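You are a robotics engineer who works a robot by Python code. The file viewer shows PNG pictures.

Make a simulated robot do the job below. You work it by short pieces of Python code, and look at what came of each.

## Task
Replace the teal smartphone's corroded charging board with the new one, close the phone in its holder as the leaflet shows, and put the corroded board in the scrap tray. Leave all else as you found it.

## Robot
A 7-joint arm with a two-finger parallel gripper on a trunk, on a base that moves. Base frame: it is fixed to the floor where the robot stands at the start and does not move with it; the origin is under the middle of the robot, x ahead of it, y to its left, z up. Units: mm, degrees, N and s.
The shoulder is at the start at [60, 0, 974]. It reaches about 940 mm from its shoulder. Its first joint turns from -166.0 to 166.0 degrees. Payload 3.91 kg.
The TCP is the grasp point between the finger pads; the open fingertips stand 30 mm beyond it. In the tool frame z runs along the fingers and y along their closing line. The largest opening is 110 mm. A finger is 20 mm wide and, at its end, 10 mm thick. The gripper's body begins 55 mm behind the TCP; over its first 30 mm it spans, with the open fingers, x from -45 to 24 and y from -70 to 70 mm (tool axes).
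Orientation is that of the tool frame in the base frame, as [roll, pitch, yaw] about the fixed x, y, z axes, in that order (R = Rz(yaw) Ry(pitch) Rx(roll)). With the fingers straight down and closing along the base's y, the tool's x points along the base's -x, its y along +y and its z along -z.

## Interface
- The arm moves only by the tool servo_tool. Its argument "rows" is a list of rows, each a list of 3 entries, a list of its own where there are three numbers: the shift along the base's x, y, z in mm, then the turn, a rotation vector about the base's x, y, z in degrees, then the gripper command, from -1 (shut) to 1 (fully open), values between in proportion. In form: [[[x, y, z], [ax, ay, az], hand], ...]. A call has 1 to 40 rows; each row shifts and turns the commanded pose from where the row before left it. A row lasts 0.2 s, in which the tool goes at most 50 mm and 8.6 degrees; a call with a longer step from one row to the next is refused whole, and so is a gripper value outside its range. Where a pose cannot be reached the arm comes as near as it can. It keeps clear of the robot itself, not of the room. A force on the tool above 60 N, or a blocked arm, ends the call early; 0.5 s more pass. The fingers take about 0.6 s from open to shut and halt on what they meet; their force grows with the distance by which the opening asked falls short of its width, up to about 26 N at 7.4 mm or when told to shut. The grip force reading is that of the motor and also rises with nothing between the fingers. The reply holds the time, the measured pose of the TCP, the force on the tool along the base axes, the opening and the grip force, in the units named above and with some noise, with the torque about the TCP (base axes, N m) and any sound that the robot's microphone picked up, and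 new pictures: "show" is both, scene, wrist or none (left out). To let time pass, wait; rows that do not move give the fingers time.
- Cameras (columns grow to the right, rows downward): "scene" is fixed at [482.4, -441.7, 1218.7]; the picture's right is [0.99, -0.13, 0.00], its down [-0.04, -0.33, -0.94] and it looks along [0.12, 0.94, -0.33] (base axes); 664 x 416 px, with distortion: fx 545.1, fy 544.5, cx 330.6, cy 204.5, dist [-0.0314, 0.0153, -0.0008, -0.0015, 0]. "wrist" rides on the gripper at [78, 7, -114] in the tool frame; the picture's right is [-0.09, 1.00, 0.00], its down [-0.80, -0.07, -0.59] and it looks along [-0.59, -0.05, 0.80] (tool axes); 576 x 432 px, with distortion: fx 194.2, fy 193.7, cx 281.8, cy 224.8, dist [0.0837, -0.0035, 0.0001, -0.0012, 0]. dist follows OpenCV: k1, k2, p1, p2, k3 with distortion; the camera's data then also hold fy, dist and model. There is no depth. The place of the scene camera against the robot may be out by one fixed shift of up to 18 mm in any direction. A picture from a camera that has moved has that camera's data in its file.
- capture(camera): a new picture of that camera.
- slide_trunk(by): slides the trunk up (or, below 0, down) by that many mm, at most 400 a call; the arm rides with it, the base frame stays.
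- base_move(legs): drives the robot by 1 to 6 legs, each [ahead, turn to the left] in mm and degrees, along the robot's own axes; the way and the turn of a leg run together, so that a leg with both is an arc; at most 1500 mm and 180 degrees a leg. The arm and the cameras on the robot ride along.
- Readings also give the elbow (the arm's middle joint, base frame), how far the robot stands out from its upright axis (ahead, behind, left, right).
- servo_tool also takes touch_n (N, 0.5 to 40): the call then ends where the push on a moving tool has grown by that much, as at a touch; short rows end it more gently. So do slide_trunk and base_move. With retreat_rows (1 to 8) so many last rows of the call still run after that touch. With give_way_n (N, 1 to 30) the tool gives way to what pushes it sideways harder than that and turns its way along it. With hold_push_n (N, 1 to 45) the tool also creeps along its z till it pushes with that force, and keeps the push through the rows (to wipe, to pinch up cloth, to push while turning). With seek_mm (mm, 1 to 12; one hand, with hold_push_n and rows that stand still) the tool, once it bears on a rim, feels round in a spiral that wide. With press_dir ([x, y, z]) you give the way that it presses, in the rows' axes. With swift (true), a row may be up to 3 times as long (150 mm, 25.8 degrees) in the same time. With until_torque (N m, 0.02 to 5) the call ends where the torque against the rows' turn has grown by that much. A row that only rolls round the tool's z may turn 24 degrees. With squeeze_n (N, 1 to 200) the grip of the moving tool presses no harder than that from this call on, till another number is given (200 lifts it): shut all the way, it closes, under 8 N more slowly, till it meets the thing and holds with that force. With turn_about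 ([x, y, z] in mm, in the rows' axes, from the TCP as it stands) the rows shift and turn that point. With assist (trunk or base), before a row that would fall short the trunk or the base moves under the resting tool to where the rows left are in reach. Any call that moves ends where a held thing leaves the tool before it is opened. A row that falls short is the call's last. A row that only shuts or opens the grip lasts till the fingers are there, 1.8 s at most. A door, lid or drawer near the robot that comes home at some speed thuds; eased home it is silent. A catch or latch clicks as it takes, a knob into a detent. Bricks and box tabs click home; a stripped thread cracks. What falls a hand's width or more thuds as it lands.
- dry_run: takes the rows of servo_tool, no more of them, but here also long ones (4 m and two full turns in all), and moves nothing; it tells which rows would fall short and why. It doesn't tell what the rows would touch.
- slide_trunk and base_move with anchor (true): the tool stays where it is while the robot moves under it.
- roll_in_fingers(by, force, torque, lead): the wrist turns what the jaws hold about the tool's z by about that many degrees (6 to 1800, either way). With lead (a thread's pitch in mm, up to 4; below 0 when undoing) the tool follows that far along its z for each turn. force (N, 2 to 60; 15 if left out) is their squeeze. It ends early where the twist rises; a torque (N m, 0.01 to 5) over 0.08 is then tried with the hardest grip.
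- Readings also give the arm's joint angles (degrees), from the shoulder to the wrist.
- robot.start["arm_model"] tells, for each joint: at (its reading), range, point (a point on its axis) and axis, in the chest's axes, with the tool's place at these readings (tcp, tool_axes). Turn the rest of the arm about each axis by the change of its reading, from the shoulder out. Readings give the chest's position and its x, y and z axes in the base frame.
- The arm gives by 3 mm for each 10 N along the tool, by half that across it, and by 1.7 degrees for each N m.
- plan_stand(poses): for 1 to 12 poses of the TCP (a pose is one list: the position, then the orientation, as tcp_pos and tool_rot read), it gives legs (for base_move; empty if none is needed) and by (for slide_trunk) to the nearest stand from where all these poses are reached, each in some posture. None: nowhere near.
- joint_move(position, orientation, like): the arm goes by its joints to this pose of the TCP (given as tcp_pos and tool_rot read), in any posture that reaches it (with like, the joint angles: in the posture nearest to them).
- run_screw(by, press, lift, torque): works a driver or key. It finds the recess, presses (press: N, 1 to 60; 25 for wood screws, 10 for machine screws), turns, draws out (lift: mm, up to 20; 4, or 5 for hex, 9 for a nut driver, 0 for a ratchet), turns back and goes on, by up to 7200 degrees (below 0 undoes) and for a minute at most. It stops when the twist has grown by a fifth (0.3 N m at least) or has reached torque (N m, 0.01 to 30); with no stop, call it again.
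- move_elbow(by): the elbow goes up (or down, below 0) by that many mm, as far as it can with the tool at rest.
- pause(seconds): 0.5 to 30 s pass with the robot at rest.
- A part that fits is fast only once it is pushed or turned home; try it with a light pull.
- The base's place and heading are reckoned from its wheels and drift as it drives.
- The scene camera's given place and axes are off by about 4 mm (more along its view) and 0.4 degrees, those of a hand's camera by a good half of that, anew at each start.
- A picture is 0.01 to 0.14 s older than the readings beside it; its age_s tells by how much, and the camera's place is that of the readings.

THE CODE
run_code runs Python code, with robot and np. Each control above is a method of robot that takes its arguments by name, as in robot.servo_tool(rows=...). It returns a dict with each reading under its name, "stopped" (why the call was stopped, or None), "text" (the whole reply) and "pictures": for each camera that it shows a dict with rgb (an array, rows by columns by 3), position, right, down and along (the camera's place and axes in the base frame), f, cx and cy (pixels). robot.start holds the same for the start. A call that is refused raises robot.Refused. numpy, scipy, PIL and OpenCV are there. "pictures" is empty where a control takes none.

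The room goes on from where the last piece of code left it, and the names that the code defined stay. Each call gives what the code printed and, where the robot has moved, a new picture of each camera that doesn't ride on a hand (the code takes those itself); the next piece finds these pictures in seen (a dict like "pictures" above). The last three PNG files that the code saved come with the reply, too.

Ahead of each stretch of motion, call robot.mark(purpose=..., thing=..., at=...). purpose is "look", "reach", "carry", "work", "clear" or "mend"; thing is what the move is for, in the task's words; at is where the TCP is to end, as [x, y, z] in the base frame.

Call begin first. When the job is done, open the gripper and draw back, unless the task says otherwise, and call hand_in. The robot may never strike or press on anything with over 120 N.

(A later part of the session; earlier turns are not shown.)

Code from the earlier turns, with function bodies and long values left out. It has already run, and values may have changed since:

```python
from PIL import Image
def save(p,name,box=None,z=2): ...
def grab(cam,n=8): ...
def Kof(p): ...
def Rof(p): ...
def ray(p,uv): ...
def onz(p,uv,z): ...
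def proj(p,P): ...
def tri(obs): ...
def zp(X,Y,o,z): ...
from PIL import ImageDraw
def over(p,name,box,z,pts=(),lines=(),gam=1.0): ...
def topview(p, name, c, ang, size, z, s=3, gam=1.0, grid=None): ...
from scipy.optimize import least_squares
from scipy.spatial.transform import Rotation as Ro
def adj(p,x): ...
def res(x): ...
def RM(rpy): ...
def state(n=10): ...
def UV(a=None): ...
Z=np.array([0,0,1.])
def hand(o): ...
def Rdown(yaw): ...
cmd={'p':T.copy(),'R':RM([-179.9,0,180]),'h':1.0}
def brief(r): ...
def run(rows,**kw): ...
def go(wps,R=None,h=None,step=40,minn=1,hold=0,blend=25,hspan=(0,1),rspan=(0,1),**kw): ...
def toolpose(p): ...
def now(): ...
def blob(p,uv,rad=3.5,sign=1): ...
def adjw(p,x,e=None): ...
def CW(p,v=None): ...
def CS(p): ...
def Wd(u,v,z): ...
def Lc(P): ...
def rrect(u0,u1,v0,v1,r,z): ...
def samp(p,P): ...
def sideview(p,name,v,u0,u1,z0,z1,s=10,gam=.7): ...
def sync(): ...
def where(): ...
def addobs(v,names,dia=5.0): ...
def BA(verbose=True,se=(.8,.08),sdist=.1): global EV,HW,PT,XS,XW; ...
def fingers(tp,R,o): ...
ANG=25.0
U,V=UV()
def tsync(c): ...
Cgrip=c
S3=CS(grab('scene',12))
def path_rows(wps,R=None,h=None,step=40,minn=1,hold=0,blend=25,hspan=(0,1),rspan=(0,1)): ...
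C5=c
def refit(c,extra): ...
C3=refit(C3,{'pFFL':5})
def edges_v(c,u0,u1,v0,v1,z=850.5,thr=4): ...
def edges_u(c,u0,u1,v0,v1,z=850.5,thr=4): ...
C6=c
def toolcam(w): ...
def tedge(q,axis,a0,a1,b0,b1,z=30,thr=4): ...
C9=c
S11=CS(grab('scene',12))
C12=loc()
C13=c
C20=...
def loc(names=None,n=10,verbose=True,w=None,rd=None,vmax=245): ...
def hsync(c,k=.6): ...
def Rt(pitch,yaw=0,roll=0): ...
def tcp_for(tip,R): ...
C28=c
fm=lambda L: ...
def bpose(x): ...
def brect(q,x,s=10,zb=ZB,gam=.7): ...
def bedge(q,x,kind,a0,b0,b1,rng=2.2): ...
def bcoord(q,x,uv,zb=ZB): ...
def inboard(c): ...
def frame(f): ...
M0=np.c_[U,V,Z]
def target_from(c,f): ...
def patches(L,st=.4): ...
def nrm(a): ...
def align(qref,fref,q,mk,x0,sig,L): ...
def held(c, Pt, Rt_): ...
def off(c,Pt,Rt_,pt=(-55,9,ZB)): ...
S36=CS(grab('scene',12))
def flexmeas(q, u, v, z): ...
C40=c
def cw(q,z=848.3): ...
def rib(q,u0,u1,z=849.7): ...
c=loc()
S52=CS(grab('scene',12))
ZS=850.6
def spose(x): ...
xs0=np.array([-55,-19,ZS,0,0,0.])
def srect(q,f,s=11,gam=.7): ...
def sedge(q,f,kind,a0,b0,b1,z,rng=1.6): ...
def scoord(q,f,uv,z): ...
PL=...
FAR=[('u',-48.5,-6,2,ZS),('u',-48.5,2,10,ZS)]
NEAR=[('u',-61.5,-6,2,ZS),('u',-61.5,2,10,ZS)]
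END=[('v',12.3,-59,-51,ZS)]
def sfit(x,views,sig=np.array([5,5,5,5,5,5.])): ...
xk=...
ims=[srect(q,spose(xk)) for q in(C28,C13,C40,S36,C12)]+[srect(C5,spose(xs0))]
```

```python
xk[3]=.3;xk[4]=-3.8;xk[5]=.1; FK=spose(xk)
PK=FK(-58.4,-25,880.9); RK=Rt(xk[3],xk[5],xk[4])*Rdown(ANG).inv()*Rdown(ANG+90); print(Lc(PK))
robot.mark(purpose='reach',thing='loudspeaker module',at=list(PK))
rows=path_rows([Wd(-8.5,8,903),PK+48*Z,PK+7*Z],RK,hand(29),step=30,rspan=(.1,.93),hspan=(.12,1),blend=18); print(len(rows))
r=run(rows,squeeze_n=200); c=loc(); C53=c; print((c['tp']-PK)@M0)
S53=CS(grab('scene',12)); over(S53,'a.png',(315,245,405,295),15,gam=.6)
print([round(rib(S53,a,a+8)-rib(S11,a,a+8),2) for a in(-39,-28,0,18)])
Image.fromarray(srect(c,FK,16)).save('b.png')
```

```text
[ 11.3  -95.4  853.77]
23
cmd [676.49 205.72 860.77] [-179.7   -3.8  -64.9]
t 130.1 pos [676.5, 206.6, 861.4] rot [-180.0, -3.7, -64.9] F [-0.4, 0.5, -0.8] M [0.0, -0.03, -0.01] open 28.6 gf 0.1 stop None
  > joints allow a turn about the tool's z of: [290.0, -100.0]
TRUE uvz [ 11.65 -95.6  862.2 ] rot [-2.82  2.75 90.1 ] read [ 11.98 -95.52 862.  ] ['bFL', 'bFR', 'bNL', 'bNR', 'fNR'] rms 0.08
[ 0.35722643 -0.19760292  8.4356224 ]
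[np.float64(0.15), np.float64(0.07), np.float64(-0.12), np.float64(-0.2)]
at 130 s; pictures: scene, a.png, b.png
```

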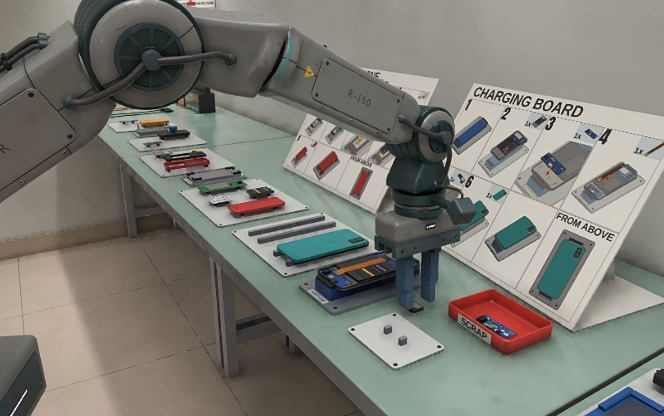

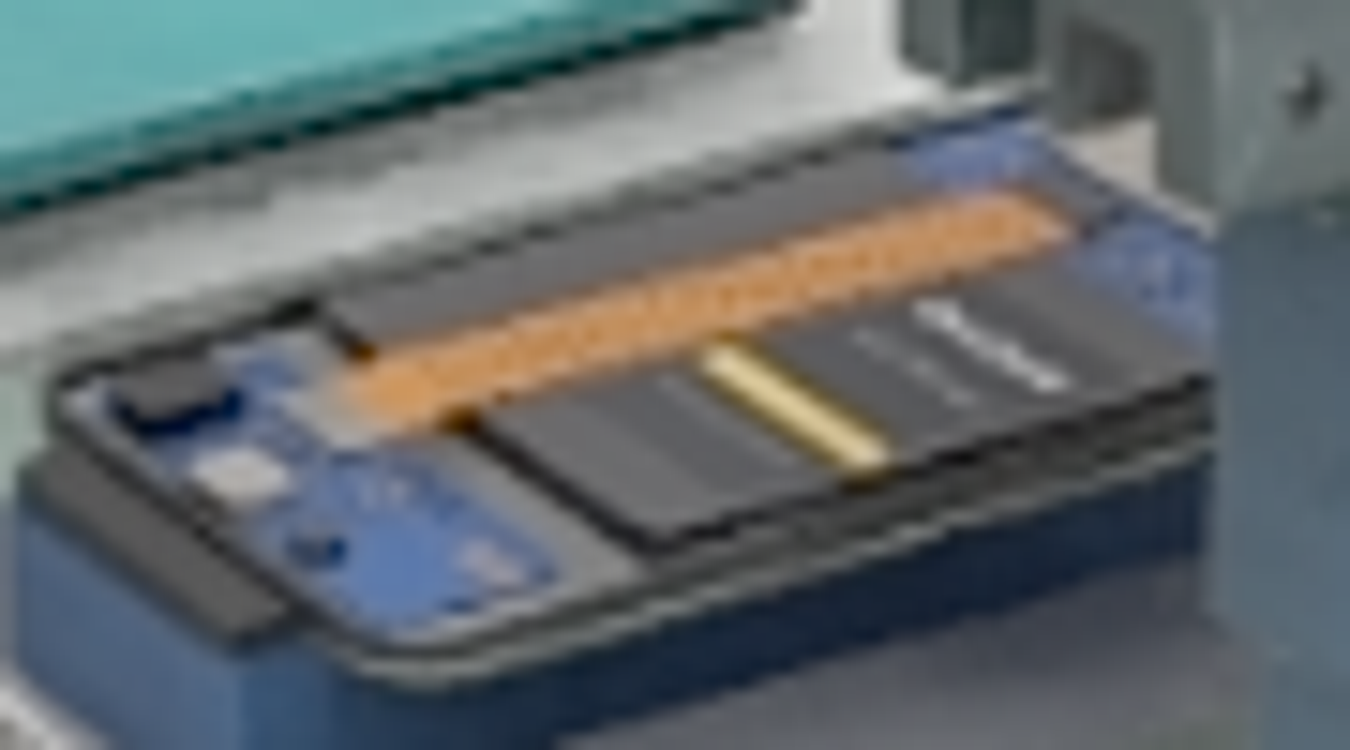

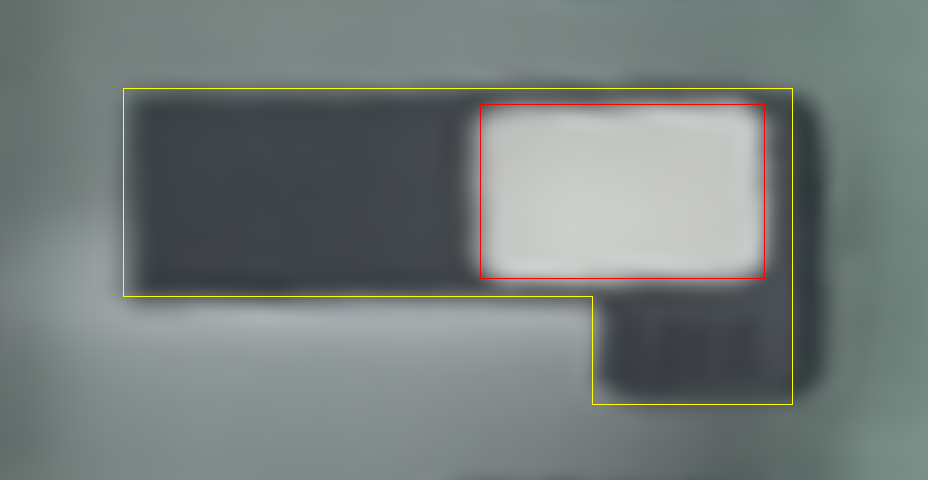

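```python
hsync(c,.6)
r=go([PK],RK,step=1.6,hold=1); c=loc(); d=(c['tp']-PK)@M0; print(d)
if -.9<d[2]<.6:
    r=run([[[0,0,0],[0,0,0],hand(11)]]*2,squeeze_n=7); c=loc(); print((c['tp']-PK)@M0)
C54=c
Image.fromarray(srect(c,FK,16)).save('b.png')
```

```text
cmd [676.49 205.72 853.77] [-179.7   -3.8  -64.9]
t 131.3 pos [675.8, 207.3, 854.5] rot [-179.6, -3.8, -65.0] F [0.1, -1.2, 0.1] M [-0.02, -0.03, 0.04] open 28.6 gf 0.1 stop None
  > joints allow a turn about the tool's z of: [290.0, -100.0]
TRUE uvz [ 11.81 -95.09 854.49] rot [-3.24  2.66 90.04] read [ 11.64 -94.58 855.1 ] ['bFL', 'bFR', 'bNL', 'bNR'] rms 0.06
[0.51147315 0.31615876 0.72160168]
at 131 s; pictures: scene, b.png
```

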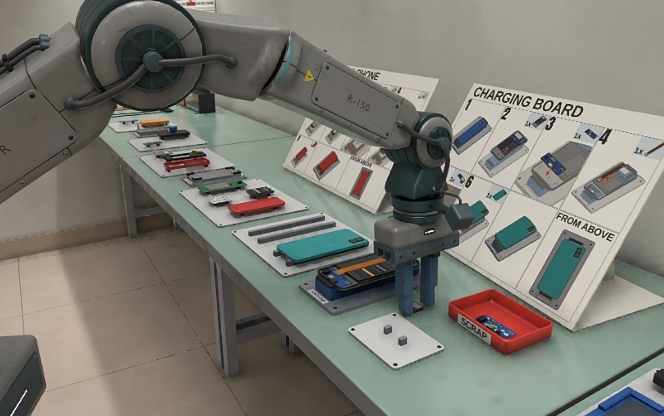

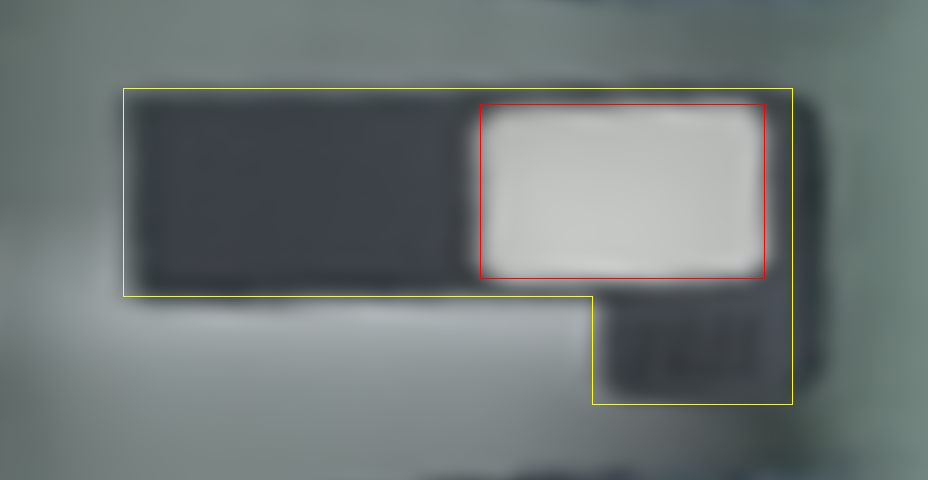

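```python
r=run([[list(-.5*Z-.3*U),[0,0,0],hand(11)],[[0,0,0],[0,0,0],hand(11)],[[0,0,0],[0,0,0],hand(11)]],squeeze_n=7); c=loc(); print((c['tp']-PK)@M0); C55=c
Image.fromarray(srect(c,FK,16)).save('b.png')
for q in(C54,C55): print([round(sedge(q,FK,*e)[1],2) for e in PL+END])
```

```text
cmd [676.22 205.6  853.27] [-179.7   -3.8  -64.9]
t 132.7 pos [676.0, 207.8, 851.8] rot [-179.5, -3.9, -64.9] F [-0.4, 0.3, 0.2] M [-0.05, 0.02, 0.03] open 19.7 gf 7.1 stop None
  > mean force: [0.21, 0.32, -0.01]
  > joints allow a turn about the tool's z of: [290.0, -100.0]
TRUE uvz [ 11.23 -94.54 853.08] rot [-3.28  2.67 90.02] read [ 12.03 -94.22 852.4 ] ['bFL', 'bFR', 'bNL', 'bNR'] rms 0.07
[-0.06255003  0.86656783 -0.68645945]
[np.float64(-49.55), np.float64(-49.75), np.float64(-60.5), np.float64(-60.5), np.float64(-10.2), np.float64(-27.8), np.float64(12.1)]
[np.float64(-49.65), np.float64(-49.65), np.float64(-60.5), np.float64(-60.6), np.float64(-9.7), np.float64(-27.55), np.float64(12.8)]
at 133 s; pictures: scene, b.png
```

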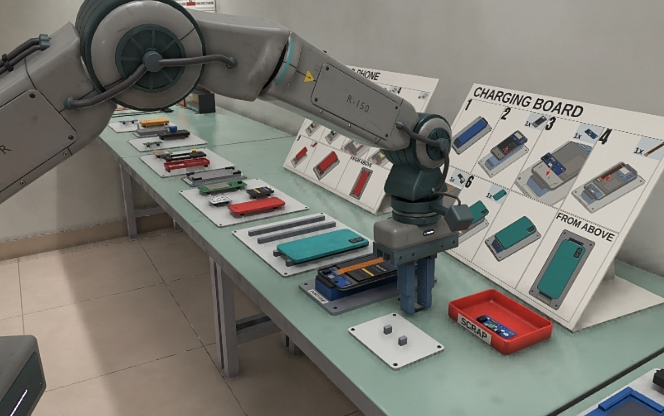

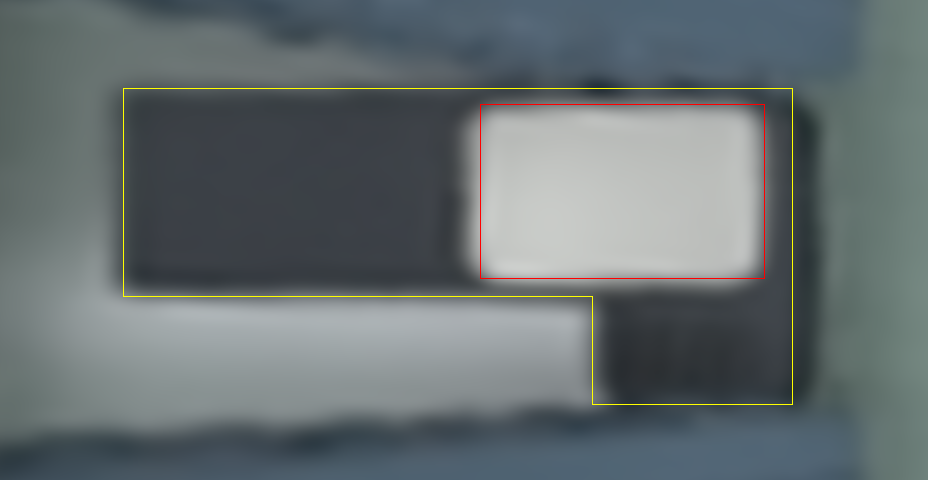

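```python
g=spose(xk+[-.05,.35,0,0,0,0]); PS,RS=target_from(C55,g); print(Lc(PS),(RS*Rdown(ANG+90).inv()).as_rotvec(degrees=True)@M0)
robot.mark(purpose='carry',thing='loudspeaker module',at=list(PS+1.5*Z))
hsync(c,.5)
rows=[[[0,0,0],[0,0,0],hand(11)]]+path_rows([cmd['p']+46*Z,PS+20*Z,PS+8*Z],RS,step=28,blend=18,rspan=(.15,.85))
r=run(rows,squeeze_n=18); c=loc(); C56=c
d,rv=off(c,PS,RS,(-55,-12,ZS))
def heldS(c):
    D=c['R']@RS.as_matrix().T; g=spose(xs0); return lambda a,b,z=ZS: c['tp']+(g(a,b,z)-PS)@D.T
print([round(float(sedge(c,heldS(c),*e)[1]),2) for e in PL]);print([round(float(sedge(C9,spose(xs0),*e)[1]),2) for e in PL])
S56=CS(grab('scene',12))
Image.fromarray(np.vstack([srect(c,heldS(c),14,.6),srect(S56,heldS(c),14,.6)])).save('a.png')
over(c,'b.png',(210,150,360,260),9,gam=.65)
```

```text
[-58.42 -24.44 880.25] [ 0.01091474 -0.07930161 -0.05162432]
cmd [583.32 240.58 888.25] [-179.92    0.01  -65.05]
t 135.2 pos [583.5, 238.9, 888.7] rot [-179.8, 0.1, -65.5] F [0.0, 0.2, -0.4] M [-0.03, -0.02, -0.01] open 19.1 gf 16.7 stop None
  > joints allow a turn about the tool's z of: [300.0, -120.0]
TRUE uvz [-58.25 -27.43 888.59] rot [-0.11 -0.32 89.65] read [-58.66 -26.94 889.3 ] ['bFL', 'bNL', 'fFR', 'fNR'] rms 0.09
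part off seat uvz [ 0.34 -2.94  8.38] rot [ 0.13 -0.2  -0.3 ]
[-49.65, -49.65, -60.45, -60.65, -10.05, -27.95]
[-49.65, -49.75, -60.55, -60.7, -9.35, -27.05]
at 135 s; pictures: scene, a.png, b.png
```

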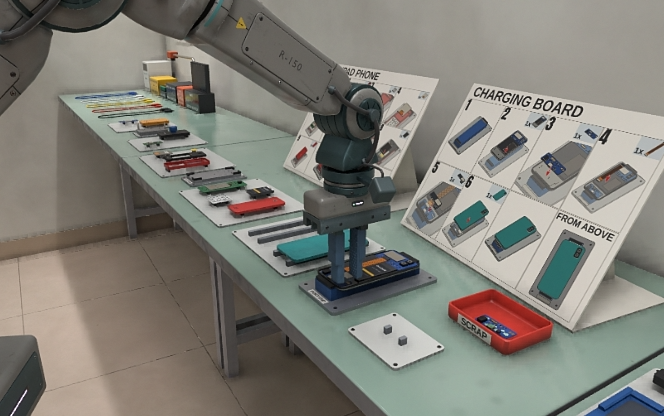

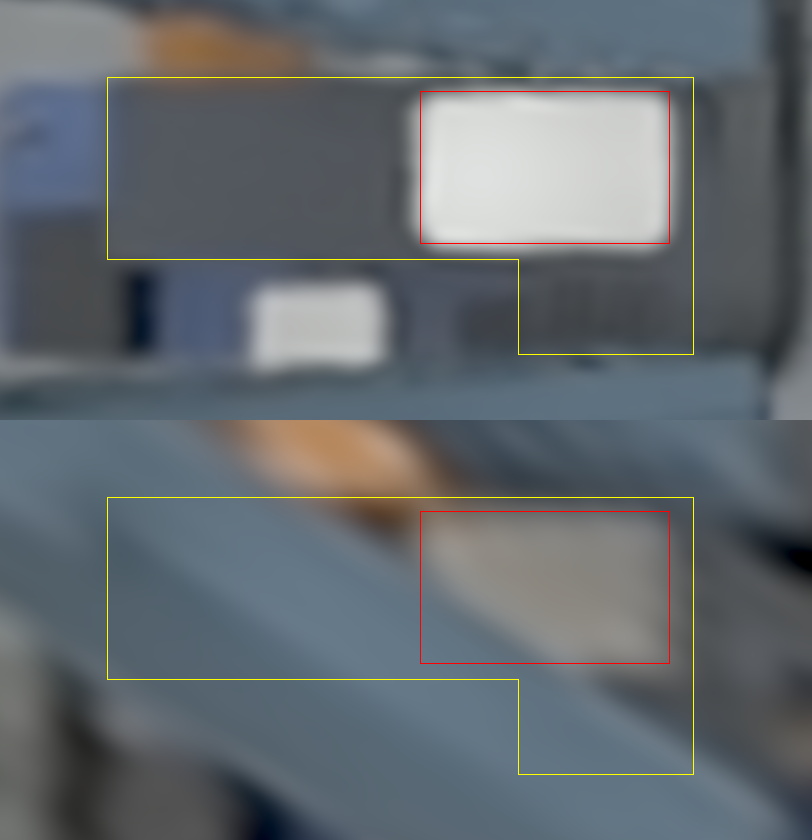

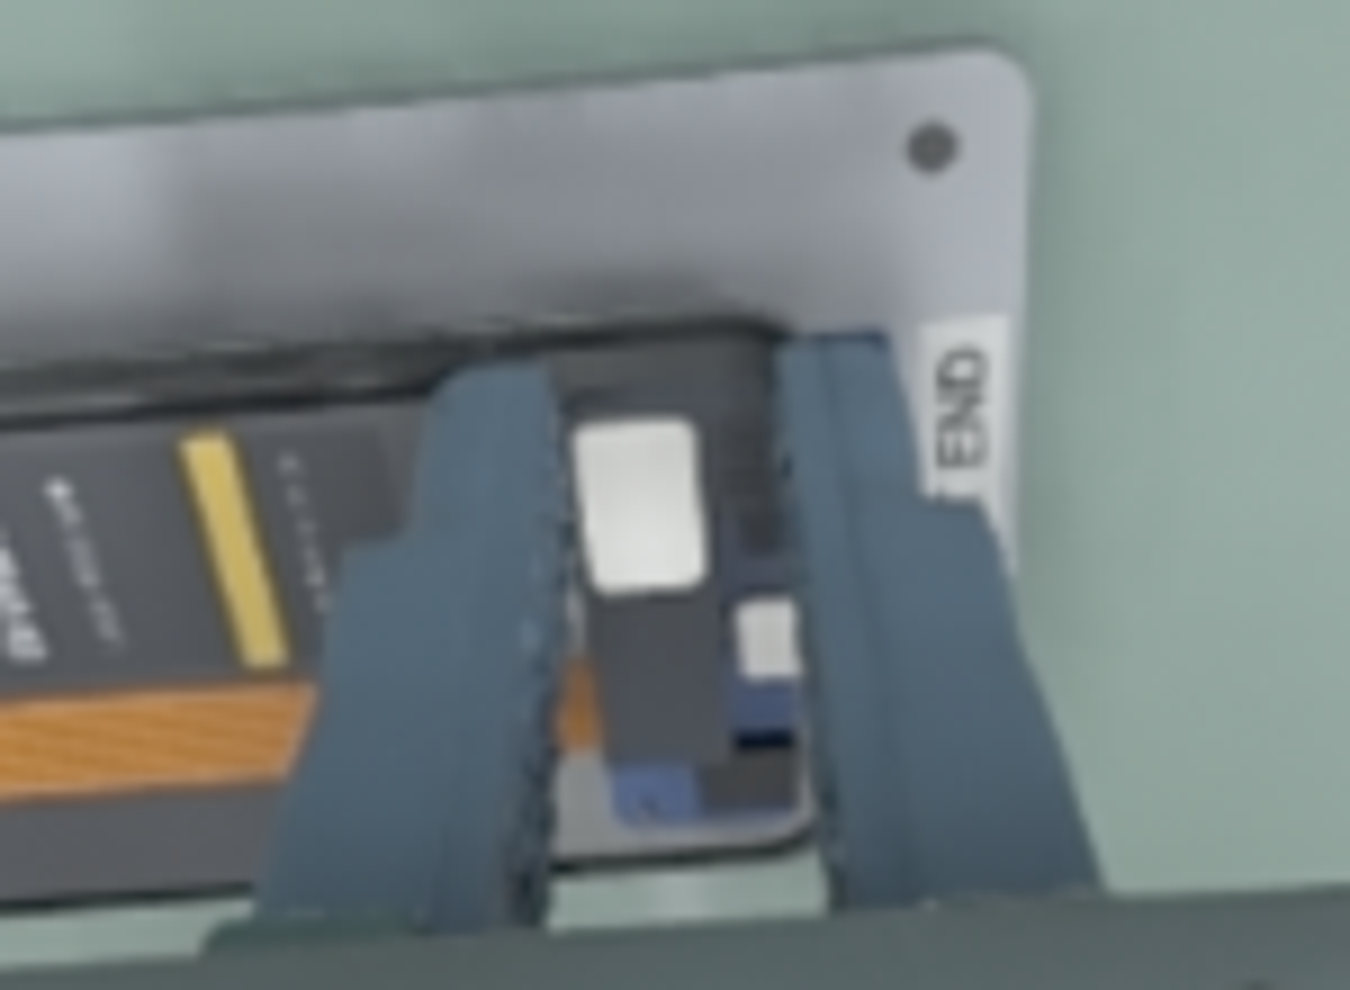

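```python
PS0=PS.copy(); PS=PS+.55*V+.35*Z-.05*U
hsync(c,.55)
r=go([PS+5*Z,PS+3.2*Z],RS,step=1.3,blend=1,hold=1); c=loc(); C57=c
d,rv=off(c,PS,RS,(-55,-12,ZS))
```

```text
cmd [583.04 241.06 883.8 ] [-179.92    0.01  -65.05]
t 136.7 pos [581.3, 242.6, 883.1] rot [-179.8, 0.1, -64.7] F [-0.6, -0.4, 0.3] M [0.01, 0.04, 0.02] open 19.1 gf 16.4 stop None
  > joints allow a turn about the tool's z of: [300.0, -120.0]
TRUE uvz [-58.03 -23.74 883.27] rot [-0.21 -0.21 90.18] read [-59.09 -22.65 883.7 ] ['bFL', 'bNL', 'fFR', 'fNR'] rms 0.09
part off seat uvz [0.48 0.15 2.67] rot [-0.01 -0.19  0.23]
at 137 s; pictures: scene
```

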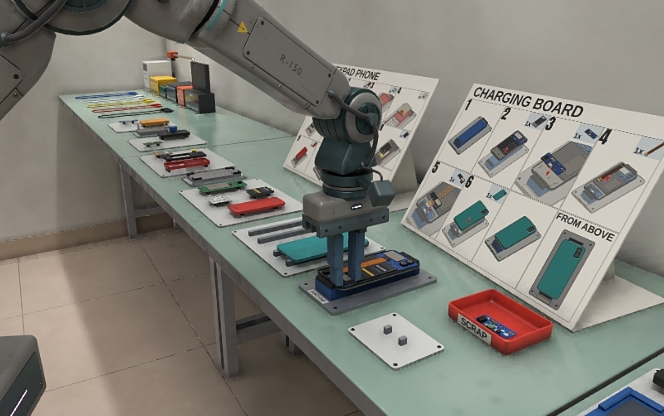

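```python
r=run([[list(-.4*U-.6*Z),[0,0,0],cmd['h']],[list(-.7*Z),[0,0,0],cmd['h']]]+[[[0,0,0],[0,0,0],cmd['h']]]*2); c=loc(); C58=c
d,rv=off(c,PS,RS,(-55,-12,ZS))
print([round(float(sedge(c,heldS(c),*e)[1]),2) for e in PL])
over(c,'b.png',(210,150,360,260),9,gam=.65)
```

```text
cmd [582.68 240.89 882.5 ] [-179.92    0.01  -65.05]
t 137.6 pos [581.0, 241.4, 882.2] rot [-179.8, 0.1, -64.7] F [0.1, -0.2, 0.5] M [0.01, 0.04, 0.0] open 19.1 gf 16.7 stop None
  > mean force: [0.48, -0.43, 0.61]
  > joints allow a turn about the tool's z of: [300.0, -120.0]
TRUE uvz [-58.6  -23.48 882.18] rot [-0.18 -0.29 90.14] read [-59.87 -23.62 882.8 ] ['bFL', 'bNL', 'fFR', 'fNR'] rms 0.12
part off seat uvz [-0.06  0.46  1.6 ] rot [ 0.06 -0.22  0.19]
[-49.65, -49.65, -60.5, -60.7, -9.3, -27.2]
at 138 s; pictures: scene, b.png
```

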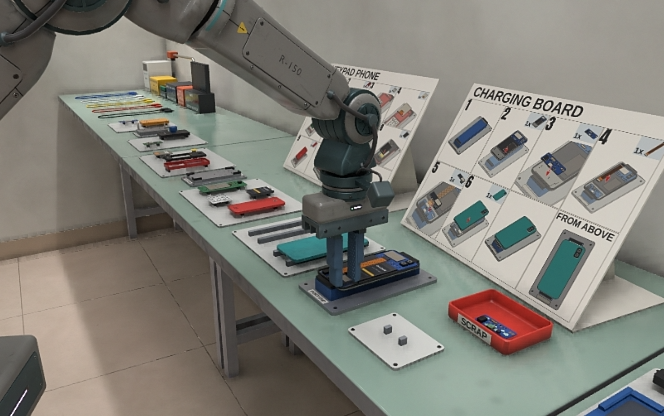

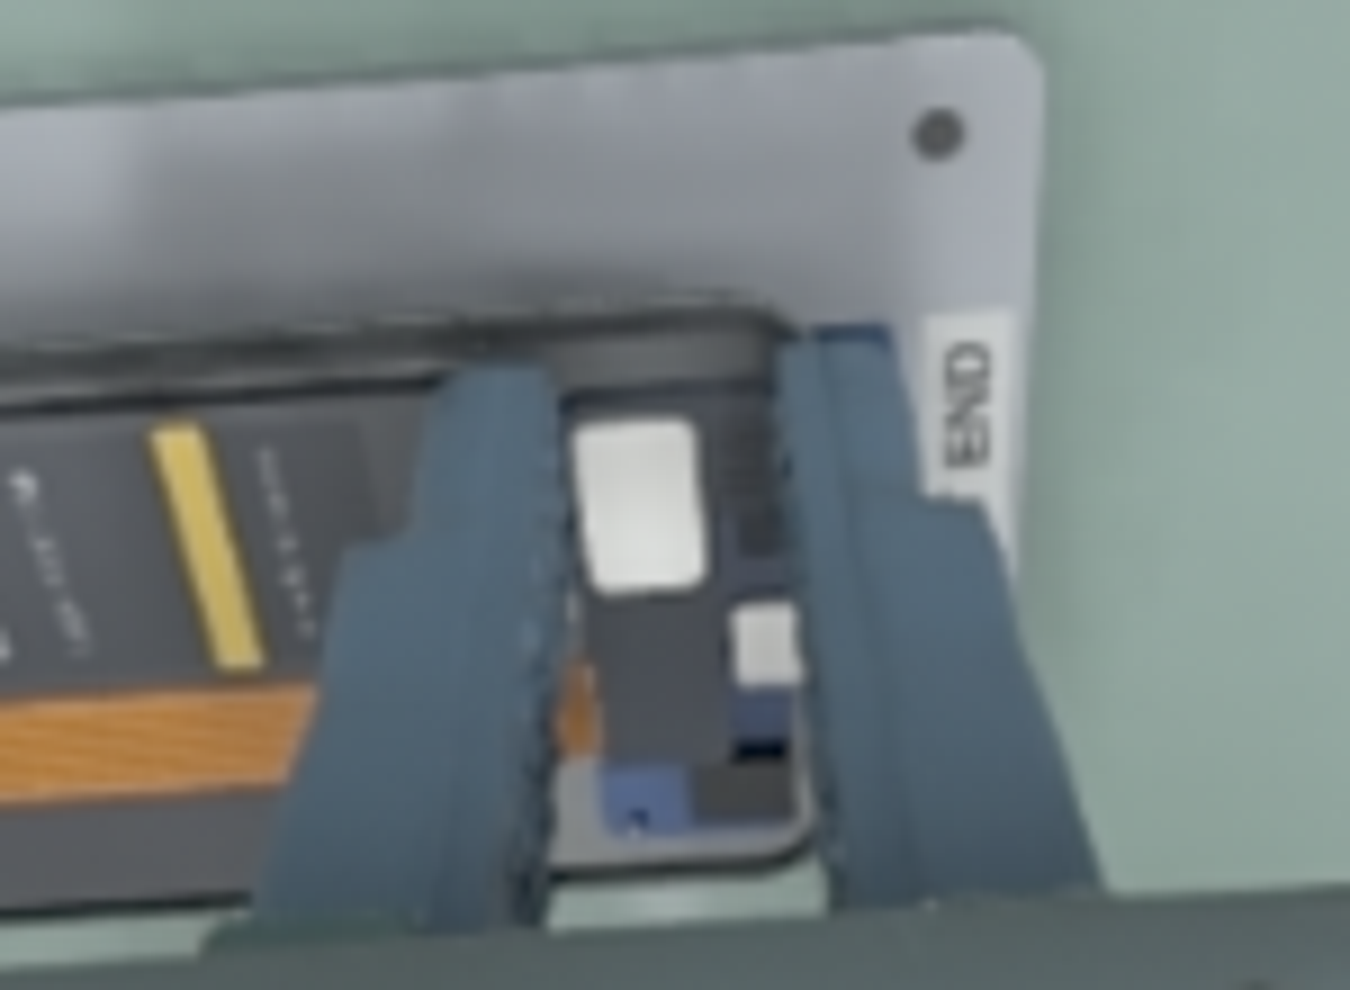

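```python
r=run([[list(-.3*V-.55*Z),[0,0,0],cmd['h']]]+[[[0,0,0],[0,0,0],cmd['h']]]*2); c=loc(); C59=c
d,rv=off(c,PS,RS,(-55,-12,ZS))
print([round(float(sedge(c,heldS(c),*e)[1]),2) for e in PL])
```

```text
cmd [582.8  240.62 881.95] [-179.92    0.01  -65.05]
t 138.3 pos [581.0, 241.4, 882.2] rot [-179.8, 0.1, -64.7] F [0.6, -0.2, -0.1] M [0.0, 0.01, 0.01] open 19.1 gf 17.7 stop None
  > mean force: [0.33, -0.57, 0.34]
  > joints allow a turn about the tool's z of: [300.0, -120.0]
TRUE uvz [-58.61 -23.48 882.18] rot [-0.18 -0.29 90.14] read [-59.87 -23.62 882.8 ] ['bFL', 'bNL', 'fFR', 'fNR'] rms 0.12
part off seat uvz [-0.07  0.45  1.61] rot [ 0.06 -0.22  0.19]
[-49.65, -49.65, -60.5, -60.7, -9.25, -27.2]
at 138 s; pictures: scene
```

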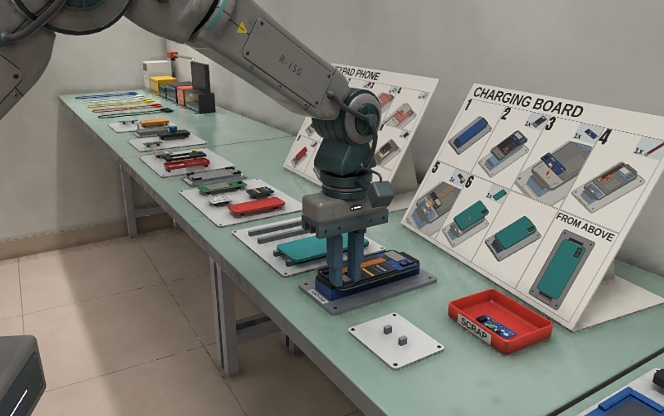

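```python
robot.mark(purpose='clear',thing='loudspeaker module',at=list(Wd(-58.5,-23.7,892)))
r=run([[[0,0,0],[0,0,0],hand(26)]],squeeze_n=200); c=loc(); C60=c
print([round(float(sedge(c,spose(xs0+[0,0,1.3,0,0,0]),*e)[1]),2) for e in PL])
robot.mark(purpose='reach',thing='loudspeaker module (middle)',at=list(Wd(-55,-12,883)))
hsync(c,.7)
r=go([Wd(-58.5,-23.7,894),Wd(-55,-12,894),Wd(-55,-12,890)],Rdown(ANG+90),hand(0),step=8,blend=4,hspan=(.42,1)); c=loc(); C61=c
S61=CS(grab('scene',12))
g=spose(xs0+[0,0,1.3,0,0,0])
Image.fromarray(np.vstack([srect(q,g,13,.6) for q in(C60,c,S61)])).save('a.png')
over(C60,'b.png',(210,150,360,260),9,gam=.65)
```

```text
cmd [582.8  240.62 881.95] [-179.92    0.01  -65.05]
t 139.3 pos [580.9, 240.9, 881.8] rot [-179.8, 0.1, -64.7] F [-0.8, 0.1, -0.2] M [-0.01, 0.01, 0.0] open 26.1 gf 0.0 stop None
  > mean force: [-0.01, -0.37, 0.42]
  > joints allow a turn about the tool's z of: [300.0, -120.0]
TRUE uvz [-58.98 -23.86 881.8 ] rot [-0.19 -0.29 90.16] read [-60.17 -24.03 882.4 ] ['bFL', 'bNL', 'fFR', 'fNR'] rms 0.11
[-49.65, -49.7, -60.65, -60.55, -9.55, -27.45]
cmd [581.16 253.3  890.  ] [-180.    0.  -65.]
t 141.0 pos [580.3, 254.9, 888.6] rot [179.5, 0.0, -64.7] F [0.9, 0.1, 0.6] M [-0.03, -0.01, -0.03] open 0.1 gf 19.0 stop None
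  > joints allow a turn about the tool's z of: [300.0, -120.0]
TRUE uvz [-53.83 -12.02 888.56] rot [ 0.22  0.44 90.16] read [-54.8  -11.08 889.2 ] ['bFL', 'bNL', 'fFR', 'fNL', 'fNR'] rms 0.12
at 141 s; pictures: scene, a.png, b.png
```

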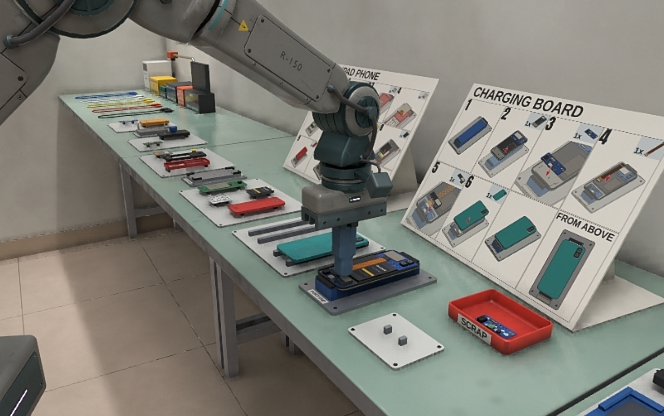

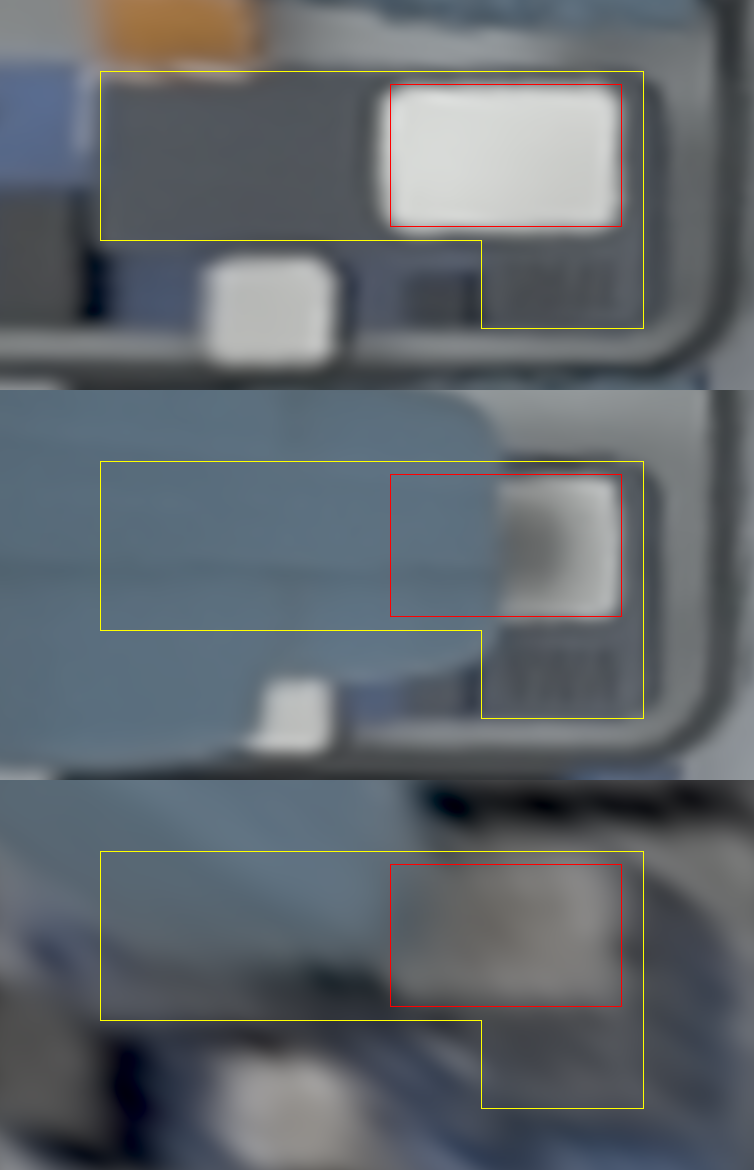

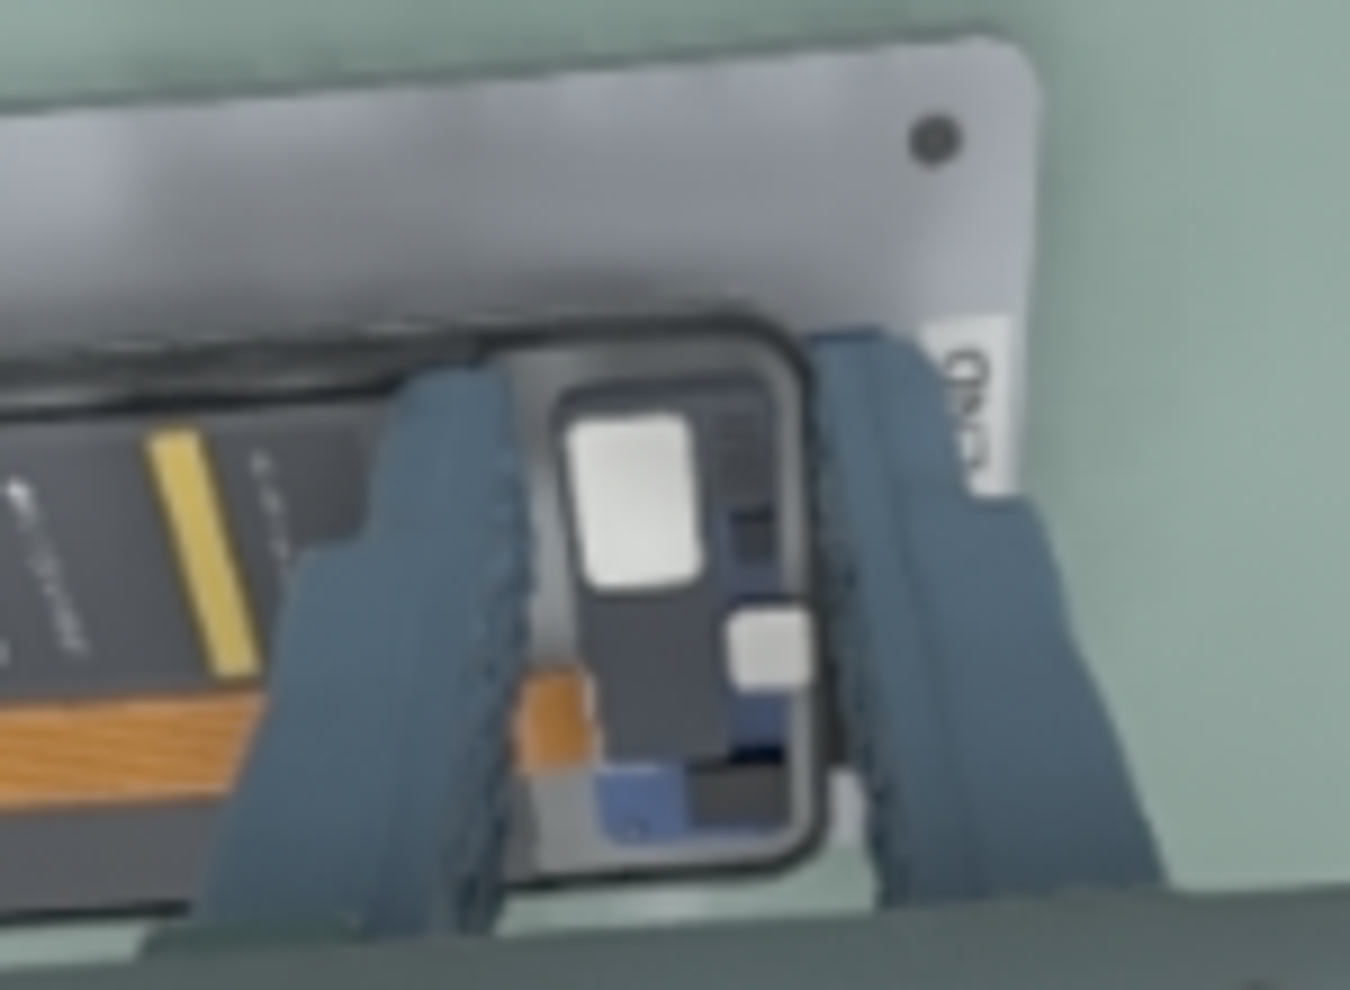

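```python
robot.mark(purpose='work',thing='loudspeaker module',at=list(Wd(-55,-12,883)))
hsync(c,.6)
r=go([Wd(-55,-12,886.5),Wd(-55,-12,877.5)],Rdown(ANG+90),step=1.4,blend=.5,rspan=(0,.25),hold=3); c=loc(); C62=c
print([round(float(sedge(c,spose(xs0),*e)[1]),2) for e in (('u',-49.45,-26,-23,850.8),('u',-60.35,-26,-23,850.8),PL[5])])
```

```text
cmd [581.16 253.3  877.5 ] [-180.    0.  -65.]
t 143.5 pos [579.1, 255.3, 882.4] rot [-179.6, 0.1, -65.4] F [0.2, 1.7, 12.2] M [0.02, 0.04, -0.06] open 0.1 gf 18.9 stop None
  > mean force: [0.04, 0.93, 12.75]
  > joints allow a turn about the tool's z of: [300.0, -120.0]
  > heard: snap
TRUE uvz [-55.69 -10.69 883.03] rot [-0.46 -0.43 89.63] read [-55.72 -10.21 883.  ] ['bFL', 'bNL', 'fFR', 'fNL', 'fNR'] rms 0.12
[-49.75, -60.6, -27.2]
at 144 s; pictures: scene
```

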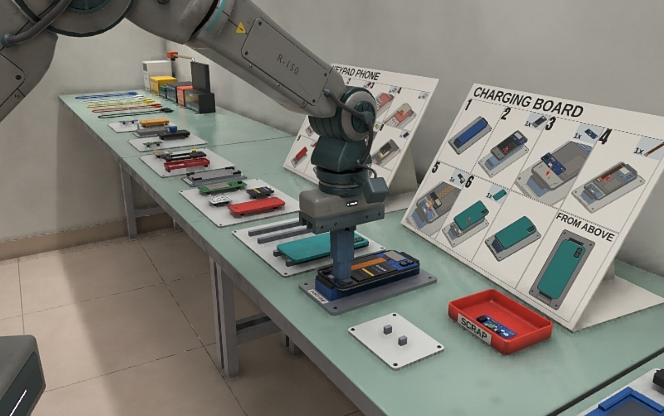

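```python
PC=Wd(1.0,135.7,864.7);RC=Rdown(ANG+.55)
robot.mark(purpose='reach',thing='back cover',at=list(PC))
rows=path_rows([Wd(-55,-12,903),PC+38*Z,PC+8*Z],RC,hand(82),step=32,rspan=(.08,.9),hspan=(.12,1),blend=18); print(len(rows))
r=run(rows); c=loc(); C63=c; print((c['tp']-PC)@M0)
S63=CS(grab('scene',12))
ims=[topview(q,None,Wd(-52,0,0),ANG,(76,48),850.6,9,gam=.65) for q in(C3,c,S3,S63)]
Image.fromarray(np.vstack([np.hstack(ims[:2]),np.hstack(ims[2:])])).save('a.png')
for q in(S3,S63): print([round(float(sedge(q,spose(xs0),*e)[1]),2) for e in PL])
def covermeas(q,u,v,z):
    f=lambda L:'%.2f'%max(L,key=lambda t:abs(t[1]))[0] if L else 'na'
    print('near end',f(edges_u(q,u-76,u-71,v-15,v-8,z)),f(edges_u(q,u-76,u-71,v+8,v+15,z)),'| sides -60:',f(edges_v(q,u-63,u-55,v-38,v-33,z)),f(edges_v(q,u-63,u-55,v+33,v+38,z)),'| -20:',f(edges_v(q,u-24,u-16,v-38,v-33,z)),f(edges_v(q,u-24,u-16,v+33,v+38,z)),'| +45:',f(edges_v(q,u+40,u+50,v-38,v-33,z)),f(edges_v(q,u+40,u+50,v+33,v+38,z)))
covermeas(Cgrip,0,0,852.6); covermeas(c,1,135.7,836)
over(c,'b.png',(0,0,576,290),2.6)
```

```text
23
cmd [569.49 410.82 872.7 ] [-180.      0.   -154.45]
t 148.2 pos [566.9, 411.4, 873.5] rot [179.9, -0.2, -154.6] F [-1.1, 0.4, 0.7] M [0.01, 0.02, -0.02] open 82.1 gf 0.0 stop None
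  > joints allow a turn about the tool's z of: [180.0, -210.0]
TRUE uvz [ -0.71 135.67 874.07] rot [0.01 0.26 0.45] read [ -0.8  136.42 874.1 ] ['fNL', 'kF', 'pNR'] rms 0.04
[-1.71371777 -0.03470418  9.37203183]
[-49.1, -49.9, -60.2, -60.25, -9.0, -27.4]
[-48.95, -49.75, -60.05, -59.95, -9.05, -27.5]
near end -73.70 -73.60 | sides -60: -35.50 35.40 | -20: -35.50 35.40 | +45: -35.50 35.10
near end -72.20 -72.20 | sides -60: 99.30 170.60 | -20: 99.90 170.90 | +45: 100.50 171.50
at 148 s; pictures: scene, a.png, b.png
```

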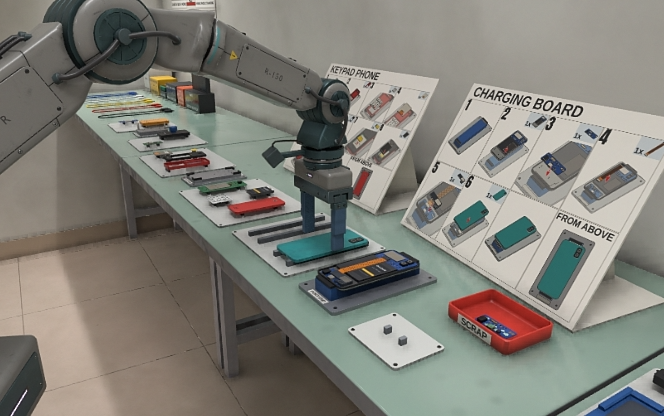

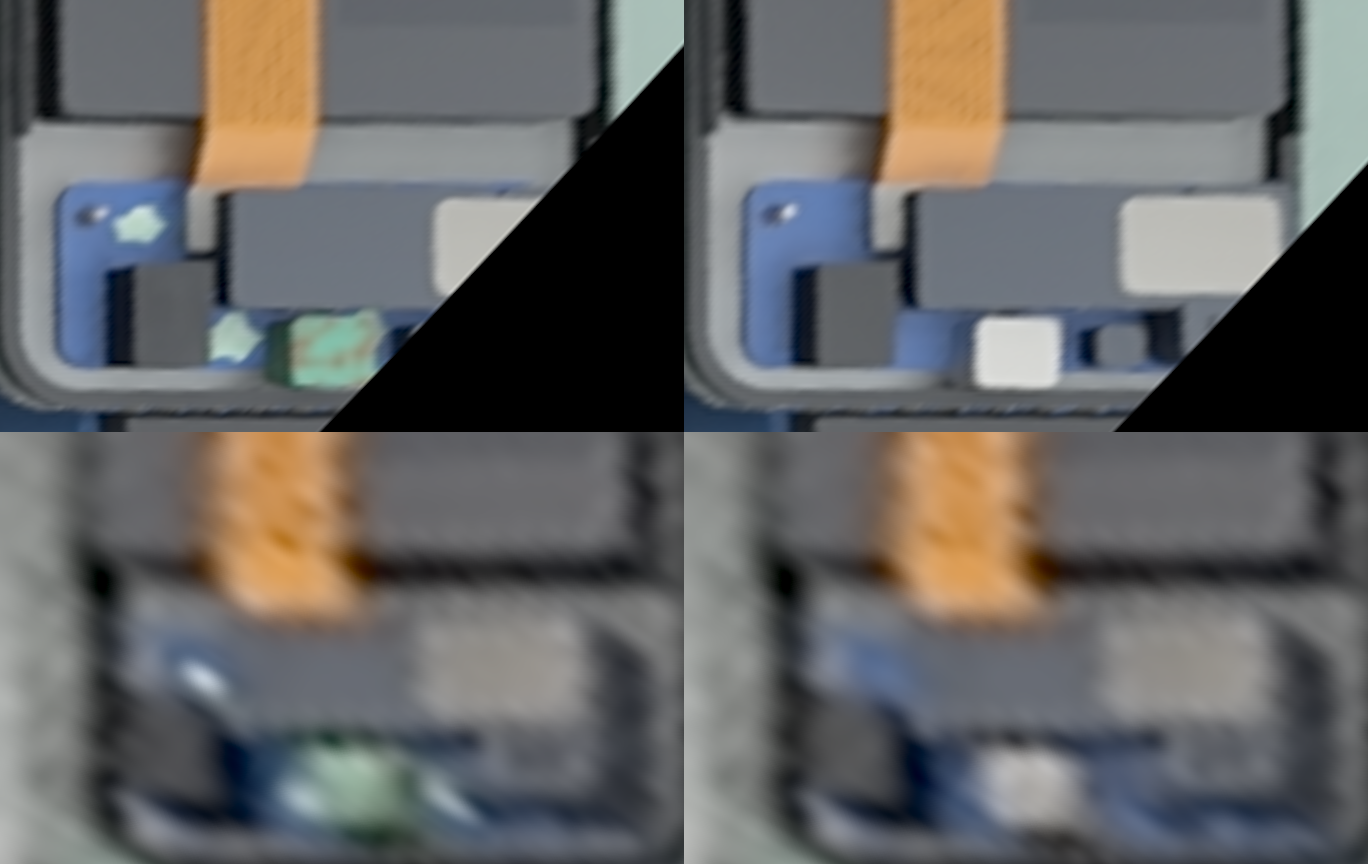

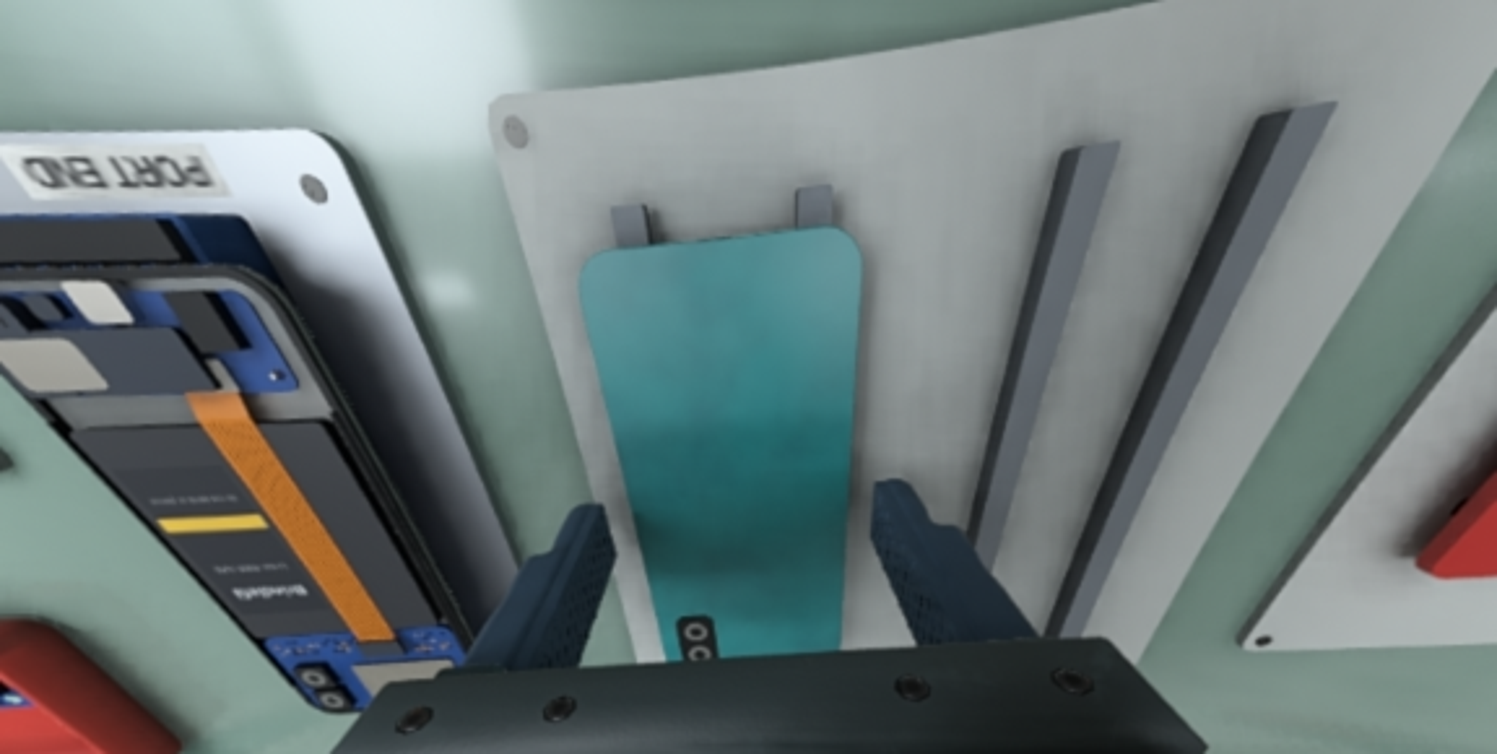

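```python
PC=Wd(1.4,135.65,864.5);RC=Rdown(ANG+.55)
hsync(c,.6)
r=go([PC],RC,step=2.2,hold=1); c=loc(); d=(c['tp']-PC)@M0; print(d)
if abs(d[2])<1.0:
    r=run([[[0,0,0],[0,0,0],hand(60)]]*2,squeeze_n=7); c=loc(); print((c['tp']-PC)@M0)
C64=c; covermeas(c,1,135.7,836)
```

```text
cmd [569.87 410.95 864.5 ] [-180.      0.   -154.45]
t 149.6 pos [569.4, 412.9, 862.8] rot [179.8, 0.2, -154.6] F [0.1, -0.2, -0.7] M [0.0, 0.02, 0.0] open 82.1 gf 0.1 stop None
  > joints allow a turn about the tool's z of: [180.0, -210.0]
TRUE uvz [  2.23 135.95 863.83] rot [ 0.17 -0.45  0.47] read [  2.1  136.72 863.4 ] ['fNL', 'kF', 'pNR'] rms 0.05
[ 0.82771064  0.30025365 -0.66918527]
cmd [569.87 410.95 864.5 ] [-180.      0.   -154.45]
t 151.0 pos [569.1, 412.4, 862.5] rot [179.8, 0.2, -154.6] F [-0.2, 0.3, -0.1] M [0.0, -0.02, 0.06] open 71.0 gf 7.6 stop None
  > mean force: [-0.01, -0.13, 0.14]
  > joints allow a turn about the tool's z of: [180.0, -210.0]
TRUE uvz [  1.74 135.55 863.5 ] rot [ 0.16 -0.45  0.48] read [  1.61 136.39 863.1 ] ['fNL', 'kF', 'pNR'] rms 0.05
[ 0.34210257 -0.09624581 -0.99994002]
near end -72.80 -72.90 | sides -60: 99.30 170.40 | -20: 99.80 170.90 | +45: 100.40 171.50
at 151 s; pictures: scene
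```

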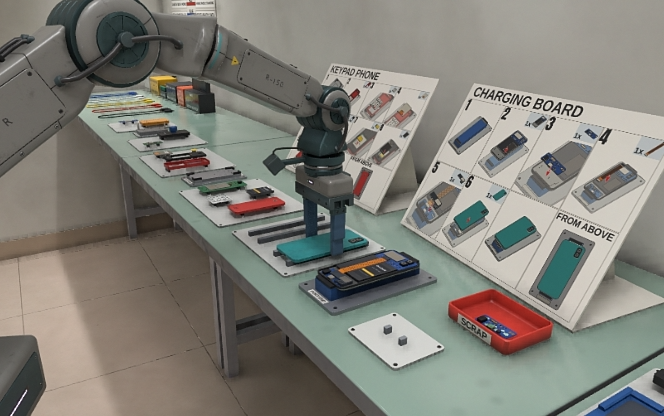

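```python
D=Ro.from_rotvec(-.6*Z,degrees=True)
PV=Wd(0,0,852.6)+D.apply(c['tp']-Wd(.8,135.5,836.0)); RV=D*Ro.from_matrix(c['R']); print(Lc(PV))
robot.mark(purpose='carry',thing='back cover',at=list(PV))
hsync(c,.6)
rows=[[[0,0,0],[0,0,0],hand(58)]]+path_rows([cmd['p']+40*Z,PV+24*Z,PV+9*Z],RV,hand(58),step=30,blend=18,rspan=(.15,.85))
r=run(rows,squeeze_n=200); c=loc(); C65=c
d,rv=off(c,PV,RV,(0,0,850)); covermeas(c,d@U,d@V,852.6+d[2])
```

```text
[  0.94   0.04 880.1 ]
cmd [626.77 287.85 889.1 ] [ 179.85    0.45 -155.12]
t 154.0 pos [624.6, 290.7, 889.9] rot [179.8, 0.3, -155.1] F [0.8, 0.5, -1.0] M [0.04, -0.01, 0.03] open 70.4 gf 25.4 stop None
  > joints allow a turn about the tool's z of: [190.0, -200.0]
TRUE uvz [  0.99   2.1  889.17] rot [ 0.05 -0.36 -0.03] read [  0.48   2.64 890.5 ] ['bFL', 'bFR', 'bNL', 'fNL', 'fNR', 'pNR'] rms 0.05
part off seat uvz [-0.    1.99  9.07] rot [-0.11  0.09  0.09]
near end -74.00 -73.90 | sides -60: -33.50 37.80 | -20: -33.50 37.60 | +45: -33.50 37.50
at 154 s; pictures: scene
```

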